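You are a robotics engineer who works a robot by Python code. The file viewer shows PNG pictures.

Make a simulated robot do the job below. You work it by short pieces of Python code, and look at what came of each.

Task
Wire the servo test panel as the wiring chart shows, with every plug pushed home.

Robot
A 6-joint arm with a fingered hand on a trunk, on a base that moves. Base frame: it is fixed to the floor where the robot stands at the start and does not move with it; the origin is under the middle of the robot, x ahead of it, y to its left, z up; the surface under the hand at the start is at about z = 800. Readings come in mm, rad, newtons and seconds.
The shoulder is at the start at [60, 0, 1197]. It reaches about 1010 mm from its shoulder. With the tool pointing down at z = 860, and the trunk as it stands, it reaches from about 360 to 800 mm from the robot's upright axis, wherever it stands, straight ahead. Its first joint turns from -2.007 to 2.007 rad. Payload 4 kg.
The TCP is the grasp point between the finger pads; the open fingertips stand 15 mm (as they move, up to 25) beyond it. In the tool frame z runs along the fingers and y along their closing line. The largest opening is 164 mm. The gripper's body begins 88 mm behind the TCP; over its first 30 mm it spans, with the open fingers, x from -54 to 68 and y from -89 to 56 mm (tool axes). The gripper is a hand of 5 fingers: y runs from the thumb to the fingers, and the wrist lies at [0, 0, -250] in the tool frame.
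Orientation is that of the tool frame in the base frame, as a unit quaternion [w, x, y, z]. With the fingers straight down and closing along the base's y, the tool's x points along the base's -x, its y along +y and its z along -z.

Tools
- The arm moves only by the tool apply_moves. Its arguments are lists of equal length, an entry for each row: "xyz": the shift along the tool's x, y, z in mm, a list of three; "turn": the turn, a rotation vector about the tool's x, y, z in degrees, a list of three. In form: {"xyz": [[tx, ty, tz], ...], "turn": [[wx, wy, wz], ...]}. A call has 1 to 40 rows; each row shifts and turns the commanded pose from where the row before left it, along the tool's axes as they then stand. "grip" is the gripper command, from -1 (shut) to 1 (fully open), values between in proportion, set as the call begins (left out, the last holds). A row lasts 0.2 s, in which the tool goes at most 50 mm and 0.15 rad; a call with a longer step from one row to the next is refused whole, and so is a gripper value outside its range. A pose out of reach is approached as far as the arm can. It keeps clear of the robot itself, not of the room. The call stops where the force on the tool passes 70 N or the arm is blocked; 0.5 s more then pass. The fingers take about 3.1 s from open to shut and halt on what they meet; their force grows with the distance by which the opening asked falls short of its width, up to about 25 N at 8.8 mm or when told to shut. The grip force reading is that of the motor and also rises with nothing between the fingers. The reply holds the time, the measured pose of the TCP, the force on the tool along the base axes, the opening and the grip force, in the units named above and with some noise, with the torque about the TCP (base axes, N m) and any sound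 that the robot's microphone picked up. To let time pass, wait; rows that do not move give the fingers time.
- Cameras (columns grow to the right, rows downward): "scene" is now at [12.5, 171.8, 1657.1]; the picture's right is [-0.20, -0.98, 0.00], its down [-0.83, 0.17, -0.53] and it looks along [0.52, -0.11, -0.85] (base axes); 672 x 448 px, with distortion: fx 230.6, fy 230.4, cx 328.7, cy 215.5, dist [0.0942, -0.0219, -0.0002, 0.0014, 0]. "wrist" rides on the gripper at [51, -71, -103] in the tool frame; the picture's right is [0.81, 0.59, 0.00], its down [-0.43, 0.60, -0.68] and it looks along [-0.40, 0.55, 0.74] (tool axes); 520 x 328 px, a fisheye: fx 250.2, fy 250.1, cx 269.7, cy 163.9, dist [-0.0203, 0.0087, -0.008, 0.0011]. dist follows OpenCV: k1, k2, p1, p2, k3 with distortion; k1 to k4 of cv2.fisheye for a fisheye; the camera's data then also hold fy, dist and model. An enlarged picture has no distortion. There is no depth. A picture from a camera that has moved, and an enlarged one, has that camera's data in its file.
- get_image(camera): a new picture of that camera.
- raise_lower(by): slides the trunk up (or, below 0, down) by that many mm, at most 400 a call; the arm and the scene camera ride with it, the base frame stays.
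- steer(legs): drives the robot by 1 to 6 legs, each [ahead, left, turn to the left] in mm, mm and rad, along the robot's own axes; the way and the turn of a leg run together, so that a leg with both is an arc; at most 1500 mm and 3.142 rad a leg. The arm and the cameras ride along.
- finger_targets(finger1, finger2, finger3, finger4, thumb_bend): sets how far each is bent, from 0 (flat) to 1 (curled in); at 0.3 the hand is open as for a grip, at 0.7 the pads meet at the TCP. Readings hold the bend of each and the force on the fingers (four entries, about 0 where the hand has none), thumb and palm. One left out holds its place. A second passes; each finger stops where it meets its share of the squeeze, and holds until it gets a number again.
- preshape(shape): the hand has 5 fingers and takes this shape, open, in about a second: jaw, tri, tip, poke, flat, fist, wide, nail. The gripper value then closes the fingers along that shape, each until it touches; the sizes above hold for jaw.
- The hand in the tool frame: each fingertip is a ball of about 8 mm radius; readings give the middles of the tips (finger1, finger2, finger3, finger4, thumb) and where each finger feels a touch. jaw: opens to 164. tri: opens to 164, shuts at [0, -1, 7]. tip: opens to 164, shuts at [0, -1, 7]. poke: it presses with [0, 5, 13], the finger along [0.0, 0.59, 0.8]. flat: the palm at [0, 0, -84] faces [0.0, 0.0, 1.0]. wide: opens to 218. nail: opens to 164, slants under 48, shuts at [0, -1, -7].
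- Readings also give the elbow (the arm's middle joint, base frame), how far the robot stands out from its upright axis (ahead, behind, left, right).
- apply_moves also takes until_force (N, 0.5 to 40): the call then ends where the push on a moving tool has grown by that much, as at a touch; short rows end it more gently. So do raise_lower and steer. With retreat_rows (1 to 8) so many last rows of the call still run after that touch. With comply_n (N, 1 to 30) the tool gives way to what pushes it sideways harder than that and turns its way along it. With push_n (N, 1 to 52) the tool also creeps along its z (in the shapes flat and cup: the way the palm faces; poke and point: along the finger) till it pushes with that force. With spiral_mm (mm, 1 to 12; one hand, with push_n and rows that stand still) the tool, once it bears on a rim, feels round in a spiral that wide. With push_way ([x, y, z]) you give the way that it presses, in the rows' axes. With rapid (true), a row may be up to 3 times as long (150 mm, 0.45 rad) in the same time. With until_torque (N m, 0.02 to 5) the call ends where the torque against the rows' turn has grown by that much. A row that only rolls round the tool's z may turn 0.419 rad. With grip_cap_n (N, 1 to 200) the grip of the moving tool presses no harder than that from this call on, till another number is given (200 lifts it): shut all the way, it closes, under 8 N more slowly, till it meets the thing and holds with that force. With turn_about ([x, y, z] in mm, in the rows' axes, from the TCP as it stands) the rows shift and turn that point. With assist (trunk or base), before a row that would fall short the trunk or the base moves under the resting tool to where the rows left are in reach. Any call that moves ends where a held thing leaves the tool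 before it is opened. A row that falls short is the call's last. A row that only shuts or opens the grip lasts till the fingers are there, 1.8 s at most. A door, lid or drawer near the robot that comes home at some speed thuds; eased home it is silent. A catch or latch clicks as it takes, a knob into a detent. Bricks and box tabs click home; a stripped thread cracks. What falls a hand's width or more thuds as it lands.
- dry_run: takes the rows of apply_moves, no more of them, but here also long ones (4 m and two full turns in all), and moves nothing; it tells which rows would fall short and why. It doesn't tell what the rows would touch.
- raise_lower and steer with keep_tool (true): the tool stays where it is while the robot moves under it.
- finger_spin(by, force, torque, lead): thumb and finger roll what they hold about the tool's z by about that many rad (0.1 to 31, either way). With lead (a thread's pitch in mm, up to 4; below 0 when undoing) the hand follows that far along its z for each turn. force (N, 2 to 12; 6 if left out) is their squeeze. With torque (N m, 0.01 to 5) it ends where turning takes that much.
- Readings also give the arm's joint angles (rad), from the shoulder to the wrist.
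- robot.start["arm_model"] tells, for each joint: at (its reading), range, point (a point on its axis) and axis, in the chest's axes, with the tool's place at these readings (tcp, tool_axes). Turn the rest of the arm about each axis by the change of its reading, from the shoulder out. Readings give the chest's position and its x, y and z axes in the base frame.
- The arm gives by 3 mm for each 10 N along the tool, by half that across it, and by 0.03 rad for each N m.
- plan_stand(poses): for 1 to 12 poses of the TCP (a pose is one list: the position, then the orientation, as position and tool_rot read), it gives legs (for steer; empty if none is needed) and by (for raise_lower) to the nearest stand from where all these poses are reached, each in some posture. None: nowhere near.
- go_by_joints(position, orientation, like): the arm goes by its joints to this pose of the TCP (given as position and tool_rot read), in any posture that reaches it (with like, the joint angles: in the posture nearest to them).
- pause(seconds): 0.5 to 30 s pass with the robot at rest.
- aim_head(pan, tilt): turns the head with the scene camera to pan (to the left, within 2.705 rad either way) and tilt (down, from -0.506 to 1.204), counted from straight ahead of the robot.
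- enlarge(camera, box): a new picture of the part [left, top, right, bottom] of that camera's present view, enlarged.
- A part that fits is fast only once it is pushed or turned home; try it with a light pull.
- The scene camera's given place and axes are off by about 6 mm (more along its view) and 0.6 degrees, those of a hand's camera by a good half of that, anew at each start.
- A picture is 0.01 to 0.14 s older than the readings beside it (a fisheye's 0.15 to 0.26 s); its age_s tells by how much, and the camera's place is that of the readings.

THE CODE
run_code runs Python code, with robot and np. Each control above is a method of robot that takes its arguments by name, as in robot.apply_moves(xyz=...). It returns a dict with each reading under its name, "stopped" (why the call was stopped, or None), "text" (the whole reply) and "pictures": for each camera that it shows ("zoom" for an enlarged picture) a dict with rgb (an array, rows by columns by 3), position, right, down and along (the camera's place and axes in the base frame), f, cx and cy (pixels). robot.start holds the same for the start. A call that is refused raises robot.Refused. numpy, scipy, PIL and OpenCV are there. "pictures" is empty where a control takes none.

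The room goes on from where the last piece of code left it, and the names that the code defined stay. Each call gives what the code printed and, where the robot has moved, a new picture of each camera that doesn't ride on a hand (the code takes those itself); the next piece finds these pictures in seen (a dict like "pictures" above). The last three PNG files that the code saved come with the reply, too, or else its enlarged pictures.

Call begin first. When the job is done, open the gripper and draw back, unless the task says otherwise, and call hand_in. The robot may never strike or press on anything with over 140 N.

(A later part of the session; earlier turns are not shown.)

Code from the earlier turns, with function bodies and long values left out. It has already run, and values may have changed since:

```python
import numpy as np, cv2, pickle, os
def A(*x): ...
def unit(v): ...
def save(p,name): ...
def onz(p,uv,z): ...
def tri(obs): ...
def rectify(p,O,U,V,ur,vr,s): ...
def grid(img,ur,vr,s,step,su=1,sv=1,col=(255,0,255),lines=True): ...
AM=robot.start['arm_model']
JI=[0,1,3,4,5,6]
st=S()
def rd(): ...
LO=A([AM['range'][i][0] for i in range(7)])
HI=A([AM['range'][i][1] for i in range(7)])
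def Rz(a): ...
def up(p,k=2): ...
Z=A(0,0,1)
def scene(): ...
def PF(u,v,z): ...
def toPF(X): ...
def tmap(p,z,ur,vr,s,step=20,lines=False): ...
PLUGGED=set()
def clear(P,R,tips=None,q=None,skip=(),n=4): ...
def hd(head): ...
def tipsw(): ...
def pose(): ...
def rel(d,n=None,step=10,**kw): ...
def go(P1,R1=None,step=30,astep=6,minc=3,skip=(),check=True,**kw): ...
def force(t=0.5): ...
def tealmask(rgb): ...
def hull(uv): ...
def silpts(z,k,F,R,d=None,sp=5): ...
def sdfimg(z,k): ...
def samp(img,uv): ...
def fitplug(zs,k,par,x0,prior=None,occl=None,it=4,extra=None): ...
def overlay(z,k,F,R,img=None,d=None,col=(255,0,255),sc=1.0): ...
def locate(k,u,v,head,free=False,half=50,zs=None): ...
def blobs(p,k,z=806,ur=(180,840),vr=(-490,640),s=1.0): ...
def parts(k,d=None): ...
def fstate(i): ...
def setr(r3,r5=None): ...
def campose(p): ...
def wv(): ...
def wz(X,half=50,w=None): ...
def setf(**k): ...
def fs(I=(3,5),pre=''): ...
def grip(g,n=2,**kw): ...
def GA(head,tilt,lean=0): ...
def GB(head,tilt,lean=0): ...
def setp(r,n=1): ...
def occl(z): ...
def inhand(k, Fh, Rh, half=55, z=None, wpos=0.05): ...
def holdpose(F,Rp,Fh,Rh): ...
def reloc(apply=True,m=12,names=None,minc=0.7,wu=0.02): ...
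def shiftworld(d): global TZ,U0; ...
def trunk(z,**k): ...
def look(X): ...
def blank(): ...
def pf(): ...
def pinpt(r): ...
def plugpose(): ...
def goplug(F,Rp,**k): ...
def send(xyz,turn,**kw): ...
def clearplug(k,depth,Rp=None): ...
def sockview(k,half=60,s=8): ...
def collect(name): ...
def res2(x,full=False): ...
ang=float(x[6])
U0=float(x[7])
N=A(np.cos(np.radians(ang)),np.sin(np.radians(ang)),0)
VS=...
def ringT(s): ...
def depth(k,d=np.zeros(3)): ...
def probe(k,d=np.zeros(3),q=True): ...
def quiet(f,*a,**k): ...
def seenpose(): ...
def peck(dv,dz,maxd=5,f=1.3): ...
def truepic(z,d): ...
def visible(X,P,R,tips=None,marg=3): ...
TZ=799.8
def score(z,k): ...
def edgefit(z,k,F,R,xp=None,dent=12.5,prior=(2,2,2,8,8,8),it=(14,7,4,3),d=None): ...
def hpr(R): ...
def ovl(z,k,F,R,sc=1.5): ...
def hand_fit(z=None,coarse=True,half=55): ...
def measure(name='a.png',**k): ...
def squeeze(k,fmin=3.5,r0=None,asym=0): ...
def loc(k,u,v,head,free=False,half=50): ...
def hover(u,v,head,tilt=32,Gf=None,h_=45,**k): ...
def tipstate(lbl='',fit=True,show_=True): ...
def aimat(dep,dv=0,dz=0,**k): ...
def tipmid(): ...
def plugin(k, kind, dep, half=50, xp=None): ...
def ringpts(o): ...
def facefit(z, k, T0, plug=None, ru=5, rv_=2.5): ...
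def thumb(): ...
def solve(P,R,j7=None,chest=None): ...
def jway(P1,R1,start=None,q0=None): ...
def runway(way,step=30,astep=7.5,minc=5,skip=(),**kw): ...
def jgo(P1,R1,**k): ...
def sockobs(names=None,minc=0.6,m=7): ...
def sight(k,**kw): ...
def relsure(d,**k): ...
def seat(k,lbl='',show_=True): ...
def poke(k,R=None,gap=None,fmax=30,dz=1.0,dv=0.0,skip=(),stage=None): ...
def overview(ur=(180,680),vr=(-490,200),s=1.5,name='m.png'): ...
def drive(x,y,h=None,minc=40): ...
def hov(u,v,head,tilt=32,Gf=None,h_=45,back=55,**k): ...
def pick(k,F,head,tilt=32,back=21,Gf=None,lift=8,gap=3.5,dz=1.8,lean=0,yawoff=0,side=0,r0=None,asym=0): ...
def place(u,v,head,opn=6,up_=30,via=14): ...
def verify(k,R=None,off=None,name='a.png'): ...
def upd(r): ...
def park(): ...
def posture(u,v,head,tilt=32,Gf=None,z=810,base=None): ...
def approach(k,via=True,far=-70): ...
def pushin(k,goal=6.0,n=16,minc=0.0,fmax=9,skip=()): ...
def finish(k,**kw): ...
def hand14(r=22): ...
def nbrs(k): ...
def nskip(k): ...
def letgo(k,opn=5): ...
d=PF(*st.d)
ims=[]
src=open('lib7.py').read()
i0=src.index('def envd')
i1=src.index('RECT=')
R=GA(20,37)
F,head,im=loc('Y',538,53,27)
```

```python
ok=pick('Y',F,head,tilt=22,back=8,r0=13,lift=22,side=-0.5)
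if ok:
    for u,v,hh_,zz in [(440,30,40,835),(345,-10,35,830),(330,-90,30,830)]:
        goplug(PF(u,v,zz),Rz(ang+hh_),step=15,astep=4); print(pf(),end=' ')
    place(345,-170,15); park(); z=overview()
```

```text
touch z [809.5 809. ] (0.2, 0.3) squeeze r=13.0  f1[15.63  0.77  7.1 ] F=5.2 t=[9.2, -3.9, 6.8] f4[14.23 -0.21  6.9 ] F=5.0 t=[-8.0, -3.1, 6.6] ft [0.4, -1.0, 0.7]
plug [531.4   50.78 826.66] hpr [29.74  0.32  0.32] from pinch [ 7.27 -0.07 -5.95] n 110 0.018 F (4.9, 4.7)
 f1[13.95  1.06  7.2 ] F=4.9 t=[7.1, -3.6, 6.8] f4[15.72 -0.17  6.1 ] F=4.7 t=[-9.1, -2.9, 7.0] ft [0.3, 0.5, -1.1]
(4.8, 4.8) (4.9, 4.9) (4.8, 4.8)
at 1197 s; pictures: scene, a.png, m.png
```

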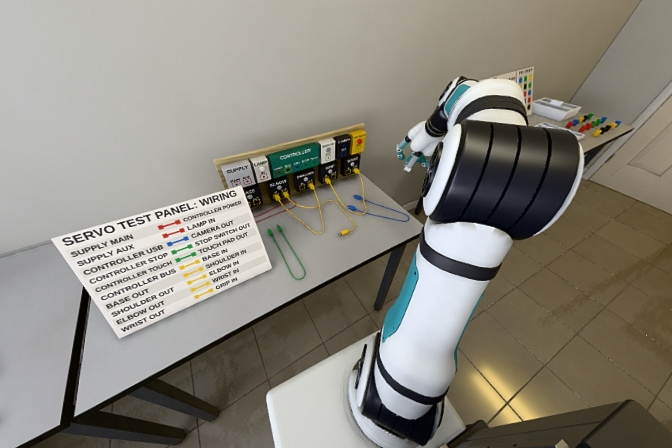

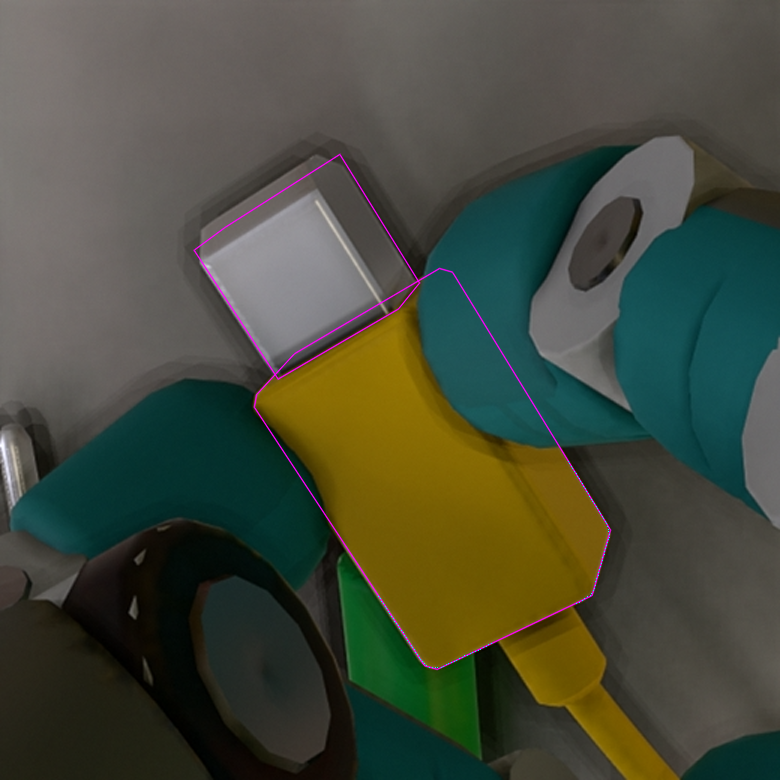

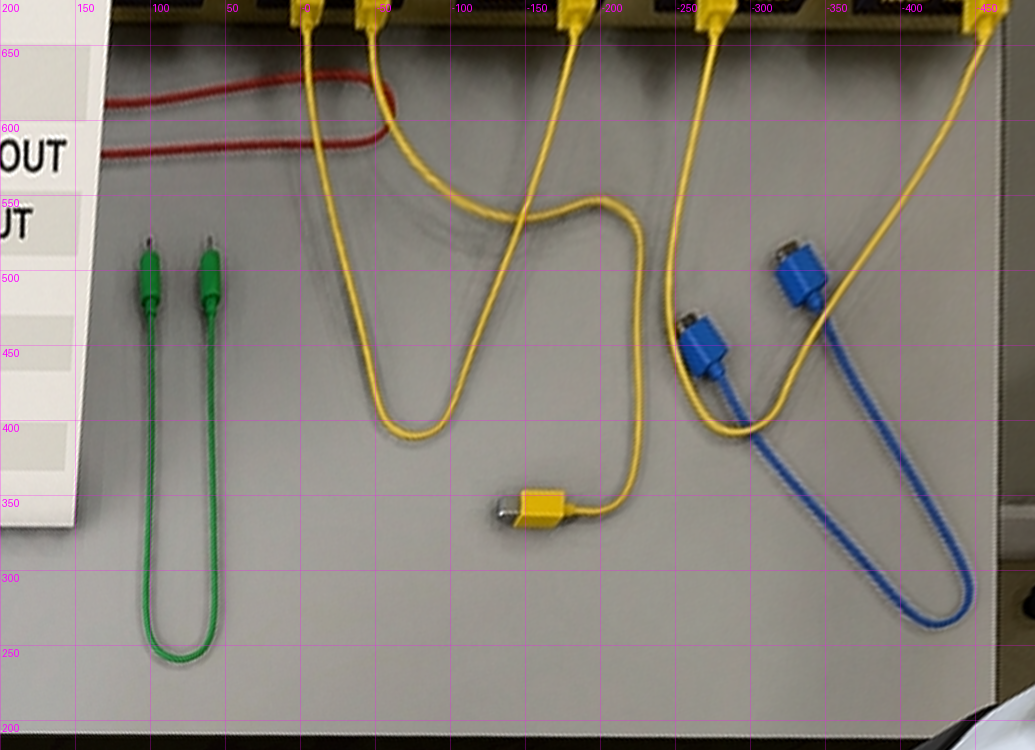

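```python
drive(-130,20); trunk(1070); look(PF(450,-200,800))
print(posture(337,-150,90,tilt=35),posture(U0,VS['WI'],0,tilt=35,z=864))
jgo(PF(350,-230,940),GA(60,30)); hov(337,-150,90,tilt=35,h_=40,back=50)
F,head,im=loc('Y',335,-150,90); save(im,'b.png')
ok=pick('Y',F,head,r0=12.3,back=22.5,tilt=35)
if ok:
    k='WI'; print(clearplug(k,3),clearplug(k,6.5))
    F,Rp_=plugpose(); goplug(F+Z*50,Rp_); goplug(PF(420,-290,880),Rz(ang+40),astep=4,step=20); measure(None)
    goplug(PF(540,-370,875),Rz(ang),astep=4,step=15); rd(); measure(); print(clearplug(k,3),clearplug(k,6.5),force())
```

```text
drive None [-132.1, 23.6, 0.01]
trunk None [-130.9, 21.3, 1069.6]
(0.27, array([0.62, 0.71, 0.  , 1.78, 0.5 , 1.14, 0.54])) (0.82, array([0.56, 0.89, 0.  , 1.26, 0.68, 0.59, 1.99]))
loc [ 339.66 -151.02  804.77] [88.8   0.02  0.11] 222 0.017
touch z [811.8 810.7] (0.1, 0.0) squeeze r=12.3  f1[14.39  0.68  9.7 ] F=7.8 t=[8.7, -4.4, 9.0] f4[13.85 -0.4   8.9 ] F=8.3 t=[-8.2, -2.8, 9.6] ft [0.1, 0.9, 3.8]
plug [ 338.92 -152.24  813.  ] hpr [90.98 -0.58  2.53] from pinch [22.99 -0.22 -4.26] n 105 0.016 F (6.4, 6.5)
 f1[13.93  1.48  8.3 ] F=6.4 t=[8.2, -2.8, 8.3] f4[13.96 -1.38  7.6 ] F=6.5 t=[-8.0, -2.8, 9.3] ft [-0.2, 0.2, 0.0]
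(0.91, 0.0, [(2.9, 'plugWO', 'f1l2'), (11.3, 'stop', 'cam'), (18.7, 'knob', 'f5l0'), (22.8, 'lower', 'f5l0')]) (0.9, 0.0, [(2.0, 'plugWO', 'f1l2'), (7.8, 'stop', 'cam'), (15.6, 'knob', 'f5l0'), (19.3, 'lower', 'f5l0')])
plug [ 419.76 -288.95  879.21] hpr [40.56 -0.56 -1.38] from pinch [23.25  0.21 -5.09] n 125 0.02 F (6.3, 6.5)
plug [ 540.   -369.41  875.09] hpr [0.02 1.36 1.23] from pinch [23.13 -0.09 -4.93] n 166 0.021 F (6.3, 6.5)
(0.92, 0.0, [(3.5, 'plugWO', 'f1l2'), (14.2, 'stop', 'cam'), (19.6, 'knob', 'f5l0'), (23.0, 'lower', 'f4l1')]) (0.92, 0.0, [(2.4, 'plugWO', 'f1l2'), (10.7, 'stop', 'cam'), (16.5, 'knob', 'f5l0'), (19.5, 'lower', 'f4l1')]) [-0.07 -0.26 -0.01]
at 1224 s; pictures: scene, b.png, a.png
```

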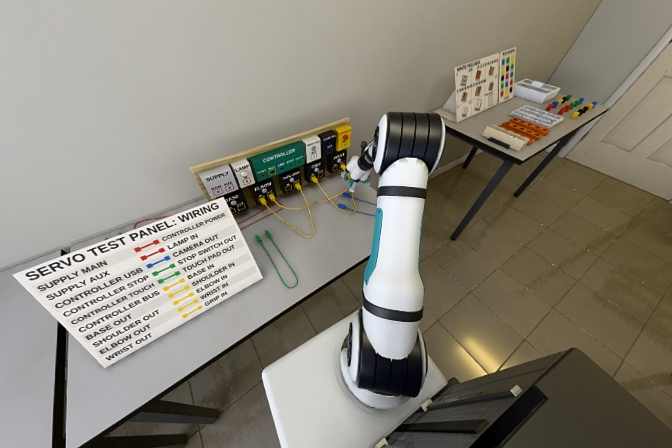

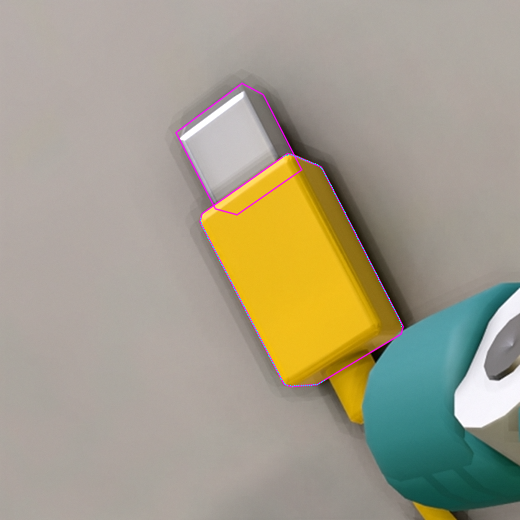

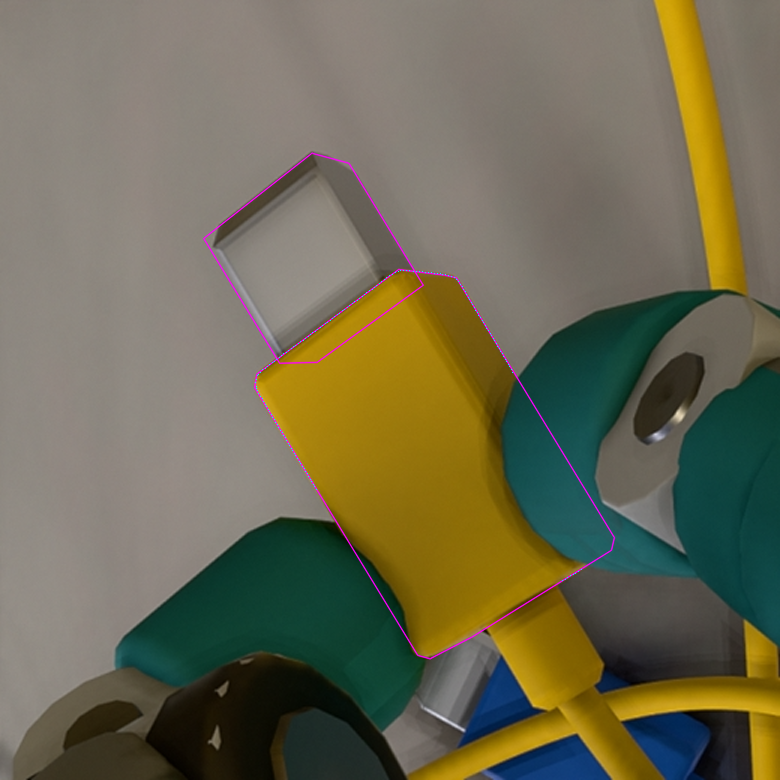

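```python
print(k)
approach(k,via=False); res_=pushin(k,skip=nskip(k)); print(res_)
```

```text
WI
sight [-0.08 -0.16 -0.49] rms 0.02 GO WI
at -3 gap 15.4 tip [-3.13  0.57 -0.89] hpr [-0.13 -0.03 -0.06] pinch [23.17 -0.01 -5.05] F [-0.2  -0.22 -0.25] (6.5, 6.5) face q37 0.2 -0.4
gap 6.2 tip[-0.21  0.27] hpr[-0.5 -0.4  1.2] x21.4 z-3.8 F[-4.4  0.3  0.5] 
gap 5.6 tip[-0.14  0.09] hpr[ 0.5 -1.4  0.6] x22.3 z-5.2 F[-6.2  0.   1.1] 
in 11
in
at 1241 s; pictures: scene, 2982_zoom.png, 2987_zoom.png, 2992_zoom.png
```

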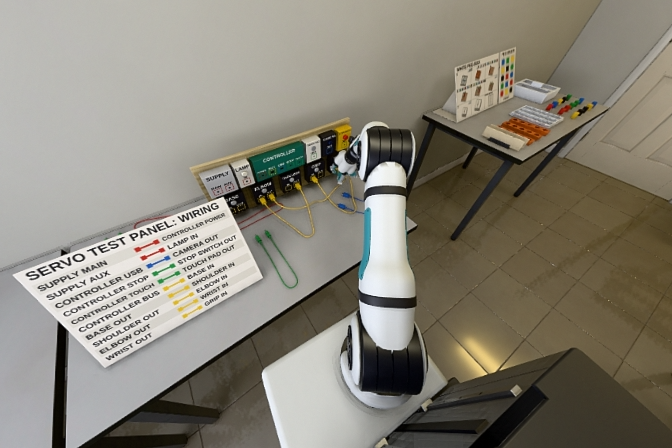

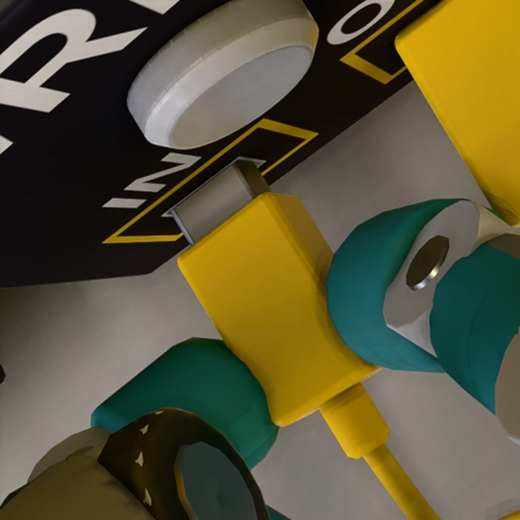

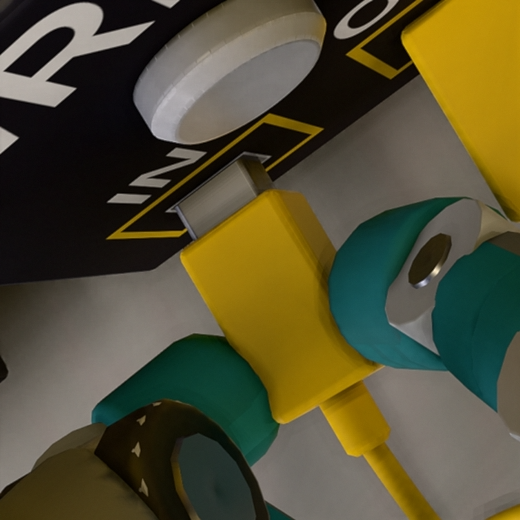

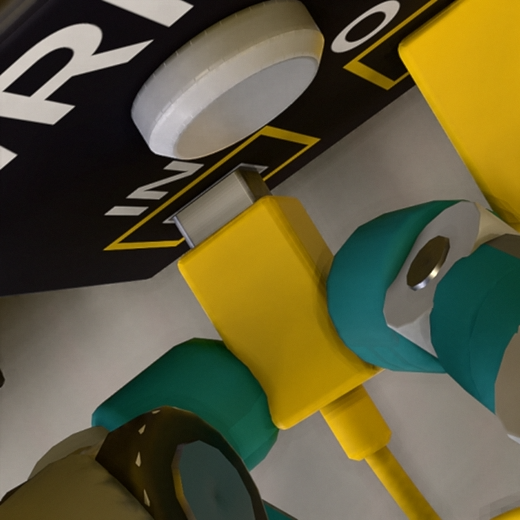

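```python
print(finish(k)); park(); overview(); print(PLUGGED)
```

```text
open (0.1, 0.1) in socket: front [-5.28  0.34 -0.55] hpr [0.11 0.45 0.28] 336 0.026
sight [ 0.23 -0.06  0.19] rms 0.06 TP SS
poke -53:3 -50:3 -50:3 -48:5 -48:8 -46:9 -43:9 end [-43.32  -1.14  -0.17] [-9.45 -0.49 -1.23] SNAP
sight [ 1.11 -0.62  0.85] rms 0.03 CAM GO
in socket: front [ 0.19  0.66 -0.83] hpr [-1.5   0.97 -0.5 ] 308 0.034
-0.18837229468583067
{'WO', 'EO', 'EI', 'SO', 'GI', 'WI'}
at 1291 s; pictures: scene, a.png, m.png
```

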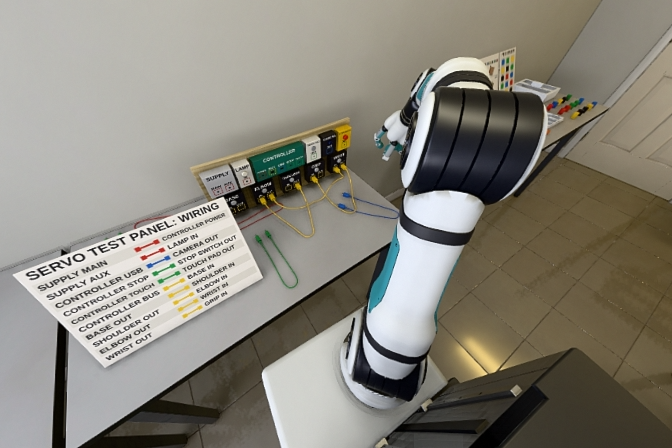

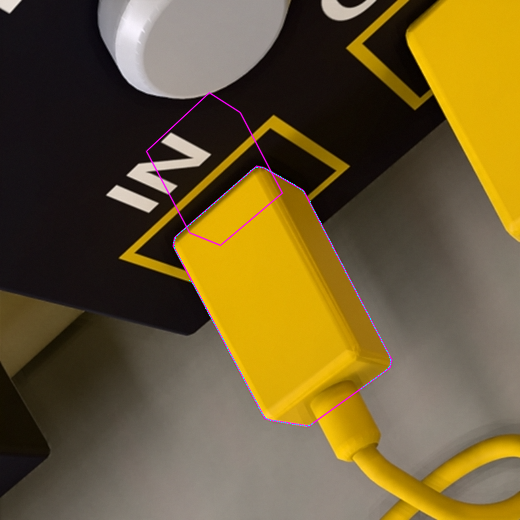

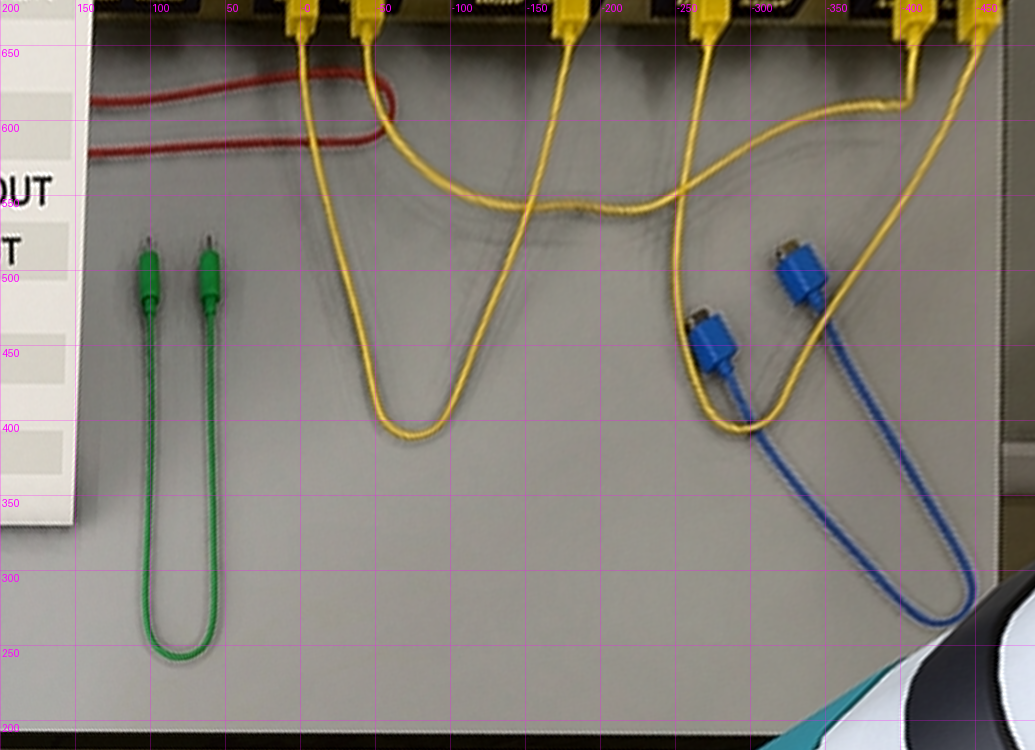

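```python
import inspect
fs={n:v for n,v in globals().items() if inspect.isfunction(v)}
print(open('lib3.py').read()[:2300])
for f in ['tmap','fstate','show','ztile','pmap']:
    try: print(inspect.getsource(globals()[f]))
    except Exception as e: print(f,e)
print(LO,HI,JI); print(AM); rd(); print(st.r['text'])
```

```text
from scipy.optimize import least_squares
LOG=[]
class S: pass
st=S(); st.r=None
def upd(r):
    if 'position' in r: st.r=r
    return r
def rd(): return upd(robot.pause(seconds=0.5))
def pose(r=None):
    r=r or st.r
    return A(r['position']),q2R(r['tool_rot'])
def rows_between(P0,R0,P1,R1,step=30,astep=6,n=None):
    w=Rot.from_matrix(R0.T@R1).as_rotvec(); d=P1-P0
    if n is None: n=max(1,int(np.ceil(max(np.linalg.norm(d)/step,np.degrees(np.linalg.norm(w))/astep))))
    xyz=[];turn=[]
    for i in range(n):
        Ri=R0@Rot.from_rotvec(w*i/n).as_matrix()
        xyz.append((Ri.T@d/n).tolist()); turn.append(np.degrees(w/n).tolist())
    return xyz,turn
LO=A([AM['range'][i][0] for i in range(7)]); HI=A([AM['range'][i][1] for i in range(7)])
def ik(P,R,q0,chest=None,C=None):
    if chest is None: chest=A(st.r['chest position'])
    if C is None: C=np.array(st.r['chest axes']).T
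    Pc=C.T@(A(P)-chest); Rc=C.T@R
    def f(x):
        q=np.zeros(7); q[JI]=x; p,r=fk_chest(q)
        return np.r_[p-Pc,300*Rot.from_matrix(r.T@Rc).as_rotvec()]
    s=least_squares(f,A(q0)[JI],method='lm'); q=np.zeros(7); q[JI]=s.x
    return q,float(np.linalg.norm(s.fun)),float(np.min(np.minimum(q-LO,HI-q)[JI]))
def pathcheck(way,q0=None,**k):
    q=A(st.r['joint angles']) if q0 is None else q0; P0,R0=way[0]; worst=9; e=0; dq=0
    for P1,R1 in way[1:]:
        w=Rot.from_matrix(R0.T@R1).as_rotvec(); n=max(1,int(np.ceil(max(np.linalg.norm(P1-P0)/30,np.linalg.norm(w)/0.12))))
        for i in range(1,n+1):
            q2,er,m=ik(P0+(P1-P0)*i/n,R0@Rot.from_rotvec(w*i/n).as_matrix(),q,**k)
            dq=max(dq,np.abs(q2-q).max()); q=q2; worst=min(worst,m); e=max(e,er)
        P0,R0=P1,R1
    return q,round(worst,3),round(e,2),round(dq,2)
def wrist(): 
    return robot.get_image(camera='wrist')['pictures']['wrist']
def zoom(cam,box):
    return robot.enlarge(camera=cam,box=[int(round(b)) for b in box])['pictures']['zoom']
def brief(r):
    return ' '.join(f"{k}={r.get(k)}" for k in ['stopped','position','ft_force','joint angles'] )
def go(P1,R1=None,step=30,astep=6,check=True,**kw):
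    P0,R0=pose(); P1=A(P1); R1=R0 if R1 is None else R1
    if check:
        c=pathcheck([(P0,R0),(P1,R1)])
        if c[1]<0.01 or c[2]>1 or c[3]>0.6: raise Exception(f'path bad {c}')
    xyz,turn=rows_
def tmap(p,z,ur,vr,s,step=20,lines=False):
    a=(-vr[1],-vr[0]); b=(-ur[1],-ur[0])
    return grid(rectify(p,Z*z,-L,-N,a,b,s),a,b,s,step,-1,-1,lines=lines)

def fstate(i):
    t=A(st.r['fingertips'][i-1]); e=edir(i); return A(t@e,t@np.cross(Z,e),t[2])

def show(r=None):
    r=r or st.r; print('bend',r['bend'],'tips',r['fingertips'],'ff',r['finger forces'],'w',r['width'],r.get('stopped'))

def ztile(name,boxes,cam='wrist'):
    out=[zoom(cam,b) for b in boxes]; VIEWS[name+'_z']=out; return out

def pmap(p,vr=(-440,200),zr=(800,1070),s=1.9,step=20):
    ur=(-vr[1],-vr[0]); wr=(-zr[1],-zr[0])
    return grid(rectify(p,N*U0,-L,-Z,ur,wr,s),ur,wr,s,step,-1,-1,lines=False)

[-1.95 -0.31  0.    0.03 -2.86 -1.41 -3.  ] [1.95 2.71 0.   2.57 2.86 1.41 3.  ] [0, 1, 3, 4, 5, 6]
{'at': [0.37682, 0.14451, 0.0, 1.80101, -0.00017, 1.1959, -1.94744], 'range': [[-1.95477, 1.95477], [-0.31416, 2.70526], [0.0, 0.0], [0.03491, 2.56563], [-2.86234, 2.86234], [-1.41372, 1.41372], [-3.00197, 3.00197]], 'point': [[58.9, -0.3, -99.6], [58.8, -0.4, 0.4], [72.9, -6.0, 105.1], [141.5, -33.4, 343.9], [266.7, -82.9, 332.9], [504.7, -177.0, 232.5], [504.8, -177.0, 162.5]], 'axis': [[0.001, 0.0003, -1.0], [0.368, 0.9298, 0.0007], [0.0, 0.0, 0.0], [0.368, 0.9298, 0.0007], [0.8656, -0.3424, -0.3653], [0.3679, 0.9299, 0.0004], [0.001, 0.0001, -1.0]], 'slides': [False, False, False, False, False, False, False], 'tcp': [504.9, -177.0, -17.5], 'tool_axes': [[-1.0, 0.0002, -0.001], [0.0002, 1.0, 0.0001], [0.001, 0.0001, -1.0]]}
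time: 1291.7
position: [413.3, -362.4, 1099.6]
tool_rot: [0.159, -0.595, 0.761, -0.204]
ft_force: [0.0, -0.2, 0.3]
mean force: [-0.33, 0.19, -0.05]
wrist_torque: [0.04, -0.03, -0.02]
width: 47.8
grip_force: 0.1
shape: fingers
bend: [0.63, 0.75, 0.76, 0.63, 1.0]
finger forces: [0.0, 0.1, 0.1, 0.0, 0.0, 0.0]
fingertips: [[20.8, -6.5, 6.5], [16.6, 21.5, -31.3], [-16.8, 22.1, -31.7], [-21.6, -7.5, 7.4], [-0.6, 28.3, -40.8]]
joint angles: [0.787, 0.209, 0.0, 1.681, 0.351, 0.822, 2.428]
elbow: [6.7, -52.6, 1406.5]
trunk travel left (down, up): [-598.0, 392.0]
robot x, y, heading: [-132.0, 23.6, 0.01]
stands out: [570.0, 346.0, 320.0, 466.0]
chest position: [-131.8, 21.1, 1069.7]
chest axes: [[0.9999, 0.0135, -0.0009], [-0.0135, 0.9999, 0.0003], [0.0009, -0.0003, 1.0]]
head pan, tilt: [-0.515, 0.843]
at 1292 s; pictures: scene
```

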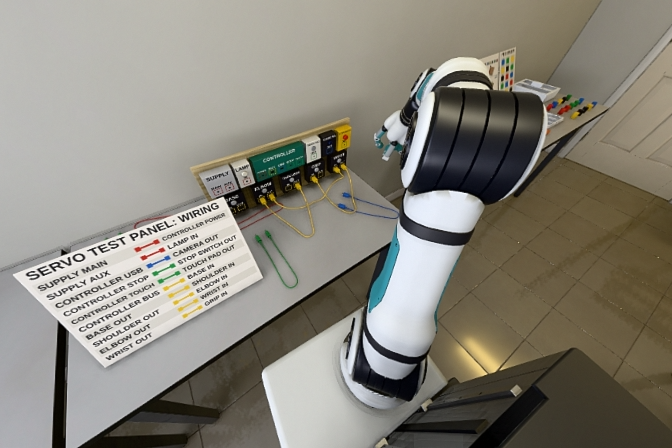

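```python
trunk(1400)
upd(robot.aim_head(pan=0.0,tilt=1.2)); sc=scene(); save(up(sc,1.9),'a.png'); print(sc['position'])
upd(robot.aim_head(pan=-1.57,tilt=1.2)); sc2=scene(); save(up(sc2,1.9),'b.png'); print(sc2['position'])
upd(robot.aim_head(pan=0.0,tilt=0.9)); print(st.r['stands out'],st.r['robot x, y, heading'])
```

```text
trunk None [-132.2, 21.6, 1399.9]
[-135.1  206.7 1848.1]
[-192.4  147.8 1848.2]
[571.0, 346.0, 320.0, 465.0] [-132.0, 23.6, 0.01]
at 1302 s; pictures: scene, a.png, b.png
```

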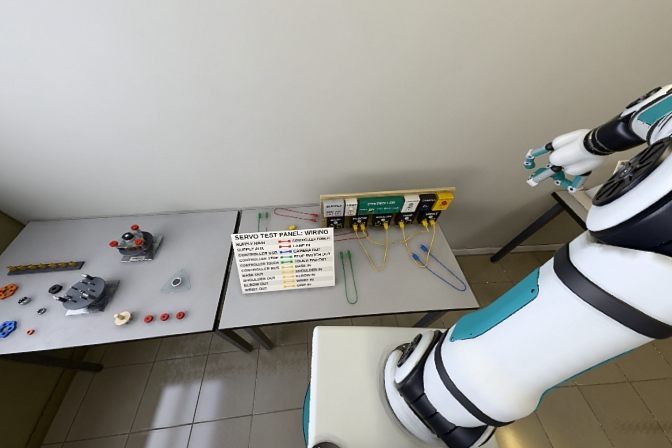

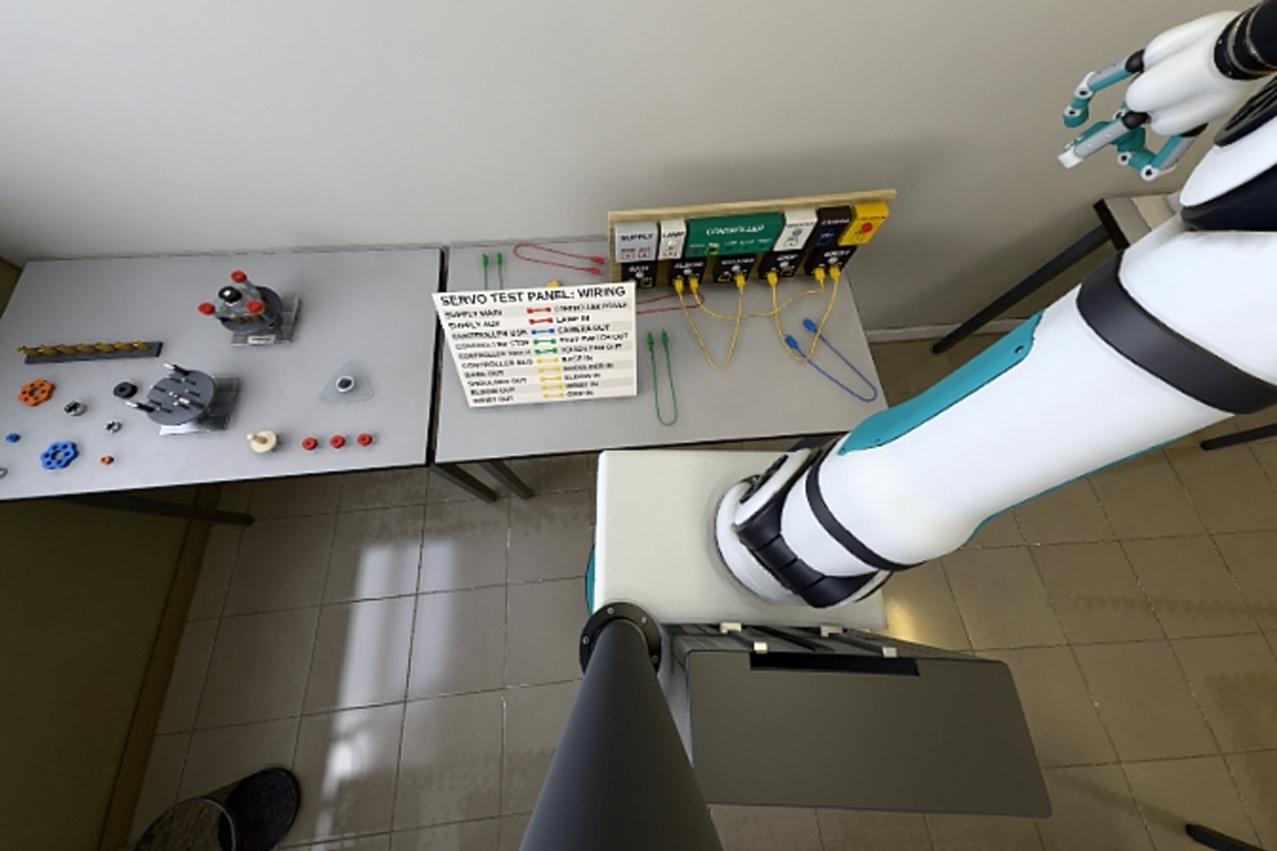

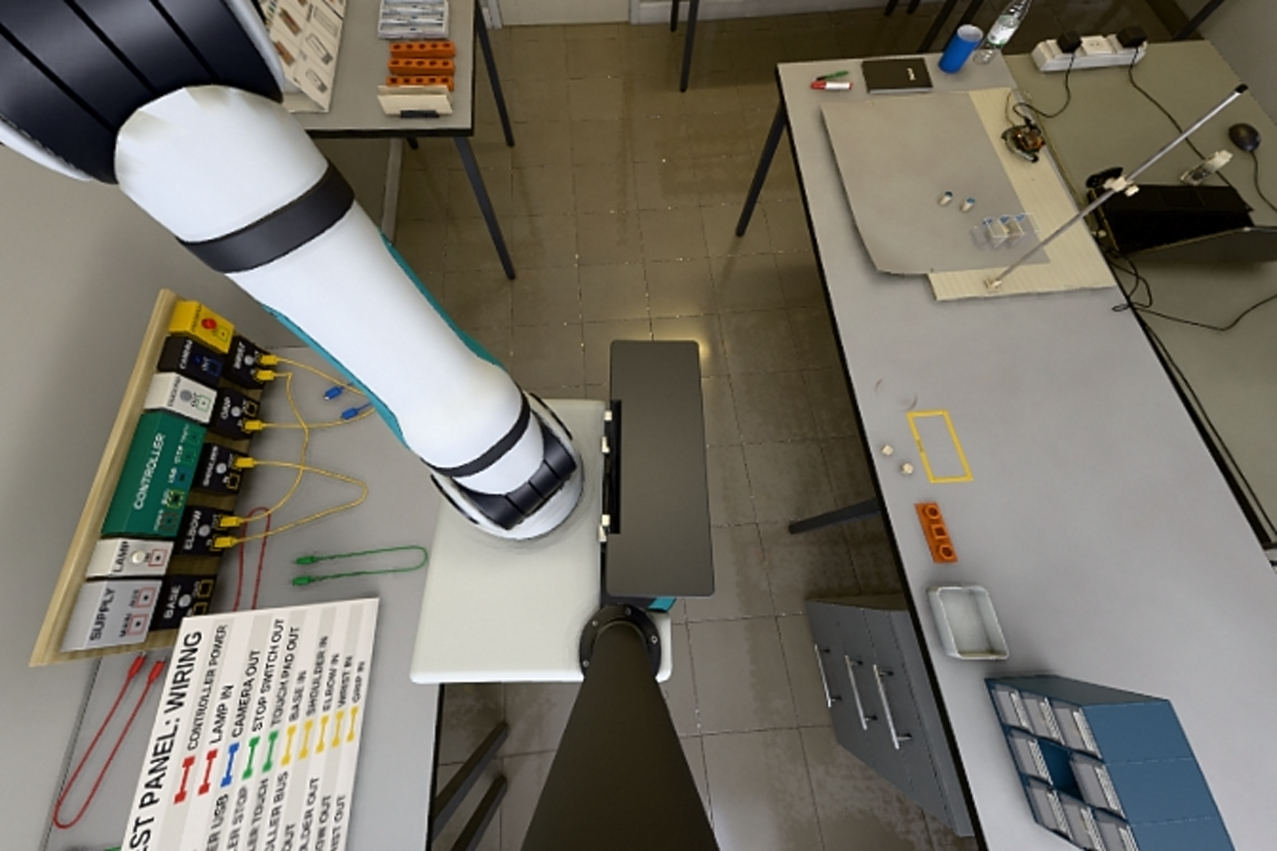

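```python
def px(a,b): return ((a+.5)/1.9-.5,(b+.5)/1.9-.5)
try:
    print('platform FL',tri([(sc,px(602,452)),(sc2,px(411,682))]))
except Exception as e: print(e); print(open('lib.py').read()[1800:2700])
for zz in (1150,1200): print(zz,onz(sc,px(602,452),zz),onz(sc2,px(411,682),zz),onz(sc,px(885,628),zz),onz(sc2,px(603,402),zz))
print('legs',toPF(onz(sc,px(525,494),0)),toPF(onz(sc,px(492,498),0)))
print('table left edge',toPF(onz(sc,px(436,463),800)),toPF(onz(sc,px(449,247),800)))
```

```text
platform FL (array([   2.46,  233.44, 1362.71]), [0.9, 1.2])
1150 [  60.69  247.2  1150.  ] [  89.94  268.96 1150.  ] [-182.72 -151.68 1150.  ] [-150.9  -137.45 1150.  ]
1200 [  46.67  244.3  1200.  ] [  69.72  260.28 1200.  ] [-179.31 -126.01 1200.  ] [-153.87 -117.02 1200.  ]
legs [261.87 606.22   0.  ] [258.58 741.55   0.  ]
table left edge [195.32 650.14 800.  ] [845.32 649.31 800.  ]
at 1302 s; pictures: none, as the robot has not moved
```

```python
trunk(1440); drive(40,150)
R=GA(-5,25); P=PF(690,330,1160); print(solve(P,R))
jgo(PF(600,100,1300),GA(-20,25)); jgo(P,R); rd()
w1=wv(); save(up(w1,2),'a.png'); save(tmap(w1,805,(440,850),(60,700),1.8,20,False),'b.png'); look(PF(600,200,800))
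```

```text
trunk None [-130.9, 21.3, 1439.8]
drive None [37.4, 149.6, 0.011]
(0.6980532991154411, array([-0.49,  0.66,  0.  ,  1.87, -0.75,  0.3 , -1.96]))
at 1325 s; pictures: scene, a.png, b.png
```

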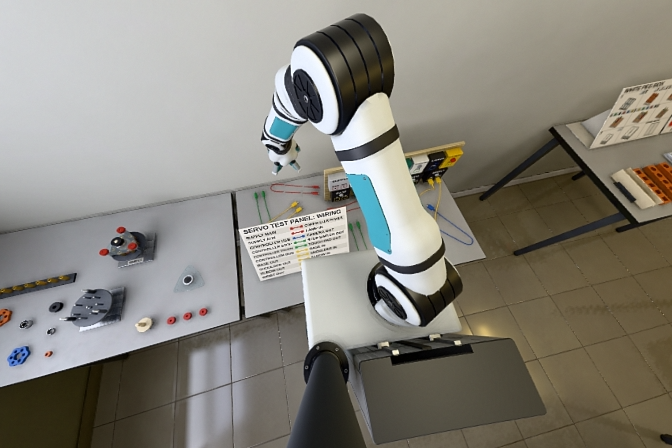

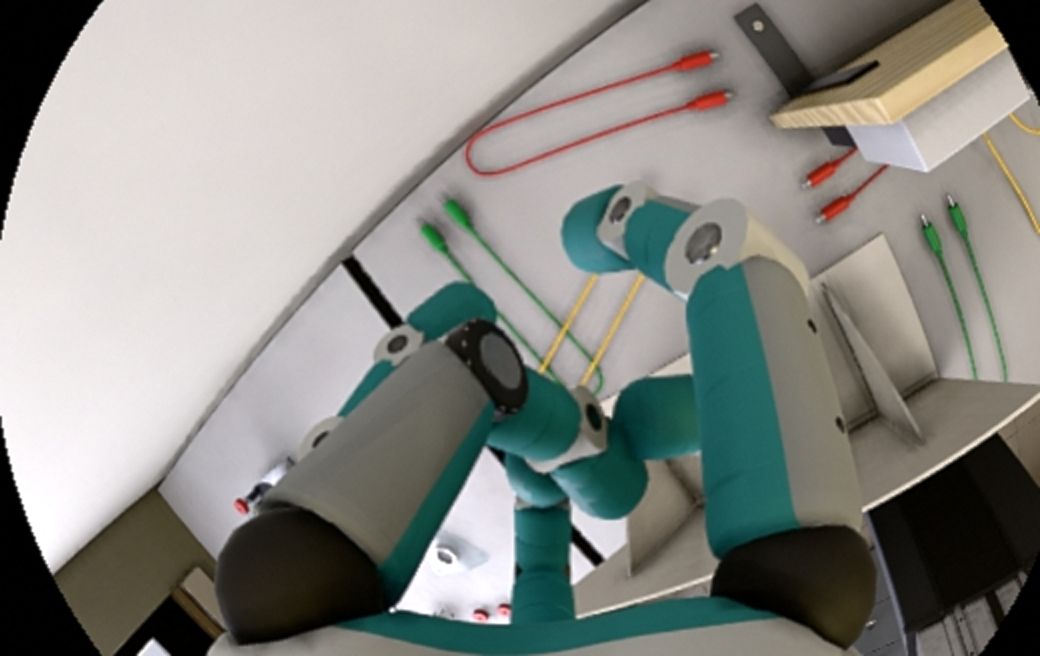

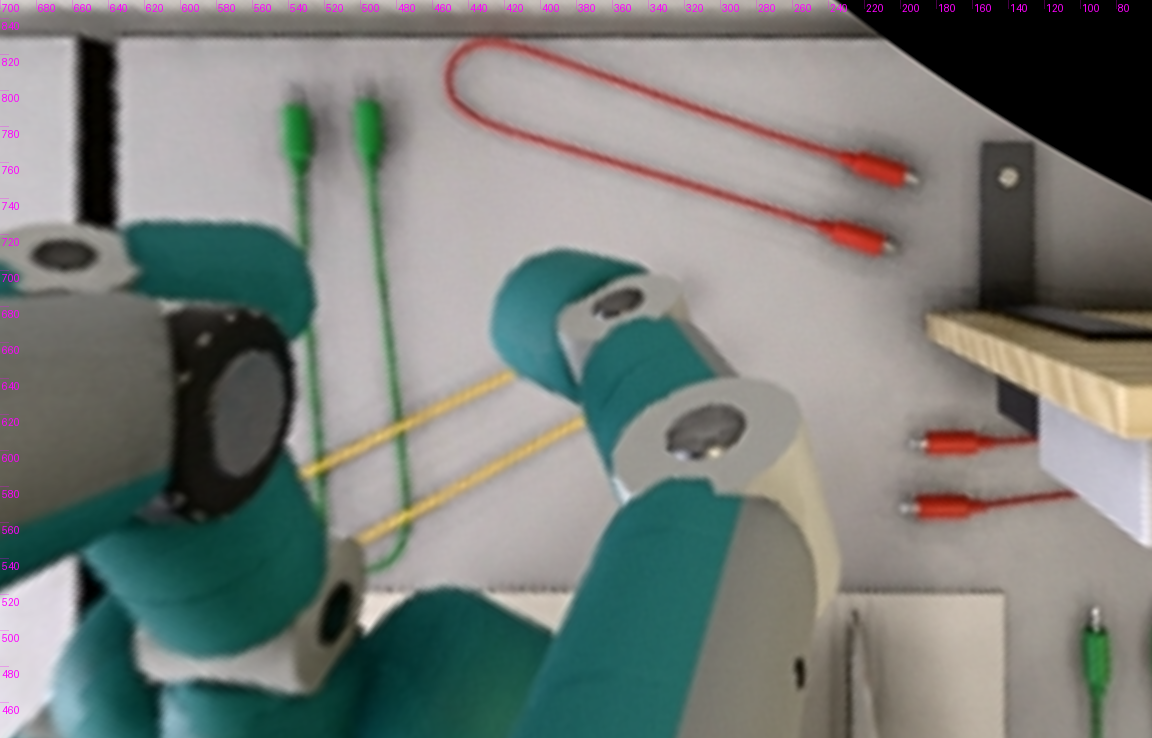

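```python
def clearb(P,R,q,ch,tips=None,skip=(),n=3):
    old=st.r['chest position']; st.r['chest position']=list(ch)
    try: return clear(P,R,tips,q,skip,n)
    finally: st.r['chest position']=old
def chk(u,v,head,tilt=32,base=None,z=810,lean=0,Gf=None,back=21):
    ch=A(st.r['chest position']) if base is None else A(base)
    R=(Gf or GA)(head,tilt,lean); P=PF(u,v,z)-hd(head)*back-R@pinpt(15); m,q=solve(P,R,chest=ch)
    return round(m,2),q,(clearb(P,R,q,ch) if q is not None else None)
for b in [None,(100,200,1440),(100,200,1350),(120,100,1400)]:
    print(b)
    for a in [(683,334,-66),(646,318,-66)]: print('  ',chk(*a,base=b))
    print('  SI',chk(625,-120,0,base=b,z=864))
    print('  Yb',chk(744,-76,87,base=b,tilt=10))
```

```text
None
   (0.52, array([-0.69,  1.79,  0.  ,  0.72, -0.73,  0.89, -0.85]), [(0.0, 'table', 'f2l1'), (40.8, 'chart', 'forearm'), (75.6, 'foot', 'f2l0')])
   (0.63, array([-0.7 ,  1.67,  0.  ,  0.99, -0.82,  0.79, -0.69]), [(0.0, 'table', 'f2l1'), (24.7, 'chart', 'forearm'), (39.2, 'foot', 'f2l0')])
  SI (0.48, array([0.55, 1.36, 0.  , 1.68, 2.38, 0.48, 0.14]), [(-2.2, 'plugSO', 'f1l2'), (6.6, 'upper', 'cam'), (7.3, 'knob', 'f5l0')])
  Yb (-9, None, None)
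(100, 200, 1440)
   (0.71, array([-0.68,  1.6 ,  0.  ,  1.18, -0.93,  0.71, -0.57]), [(0.0, 'table', 'f2l1'), (66.2, 'chart', 'forearm'), (75.6, 'foot', 'f2l0')])
   (0.77, array([-0.7 ,  1.55,  0.  ,  1.34, -1.03,  0.65, -0.41]), [(0.0, 'table', 'f2l1'), (35.0, 'chart', 'forearm'), (39.2, 'foot', 'f2l0')])
  SI (0.61, array([0.73, 1.35, 0.  , 1.73, 2.25, 0.52, 0.09]), [(-2.2, 'plugSO', 'f1l2'), (6.6, 'upper', 'cam'), (7.3, 'knob', 'f5l0')])
  Yb (0.46, array([0.44, 1.83, 0.  , 0.5 , 0.2 , 0.9 , 0.96]), [(-0.7, 'board', 'forearm'), (1.6, 'table', 'f4l2'), (22.3, 'wall', 'cam')])
(100, 200, 1350)
   (0.71, array([-0.68,  1.35,  0.  ,  1.44, -0.93,  0.7 , -0.56]), [(0.0, 'table', 'f2l1'), (66.4, 'chart', 'forearm'), (75.6, 'foot', 'f2l0')])
   (0.76, array([-0.7 ,  1.3 ,  0.  ,  1.58, -1.03,  0.65, -0.42]), [(0.0, 'table', 'f2l1'), (34.6, 'chart', 'forearm'), (39.2, 'foot', 'f2l0')])
  SI (0.64, array([0.73, 1.1 , 0.  , 1.93, 2.17, 0.49, 0.18]), [(-2.2, 'plugSO', 'f1l2'), (6.6, 'upper', 'cam'), (7.3, 'knob', 'f5l0')])
  Yb (0.6, array([0.44, 1.49, 0.  , 0.93, 0.22, 0.81, 0.94]), [(1.6, 'table', 'f4l2'), (4.0, 'board', 'forearm'), (22.3, 'wall', 'cam')])
(120, 100, 1400)
   (0.55, array([-0.84,  1.58,  0.  ,  1.04, -0.72,  0.86, -0.67]), [(0.0, 'table', 'f2l1'), (56.3, 'chart', 'forearm'), (75.6, 'foot', 'f2l0')])
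   (0.63, array([-0.86,  1.51,  0.  ,  1.23, -0.78,  0.78, -0.55]), [(0.0, 'table', 'f2l1'), (30.3, 'chart', 'forearm'), (39.2, 'foot', 'f2l0')])
  SI (0.27, array([ 0.54,  1.22,  0.  ,  2.03,  2.59,  0.65, -0.1 ]), [(-2.2, 'plugSO', 'f1l2'), (6.6, 'upper', 'cam'), (7.3, 'knob', 'f5l0')])
  Yb (0.79, array([0.3 , 1.5 , 0.  , 1.1 , 0.29, 0.62, 0.99]), [(1.6, 'table', 'f4l2'), (10.2, 'board', 'f4l0'), (22.3, 'wall', 'cam')])
at 1325 s; pictures: none, as the robot has not moved
```

```python
rel(Z*80,step=20); drive(95,190); trunk(1390)
R=GA(-66,32); P=PF(683,334,TZ+55)-hd(-66)*55-R@pinpt(15)
jgo(P+Z*250,R); rd(); w=wv(); save(tmap(w,805,(520,850),(160,620),2.5,20,False),'b.png')
go(P,R,step=20); rd(); print(clear(*pose(),q=A(st.r['joint angles'])))
w=wv(); print(blobs(w,'Y')); save(up(w,2),'a.png')
```

```text
drive None [97.0, 193.5, 0.017]
trunk None [97.5, 192.3, 1390.6]
[(44.8, 'table', 'f2l1'), (65.3, 'chart', 'wrist'), (80.9, 'foot', 'f2l0'), (127.5, 'wall', 'f4l0')]
[(682.1, 334.6, -62.7, 557), (645.8, 317.4, -63.8, 506)]
at 1337 s; pictures: scene, b.png, a.png
```

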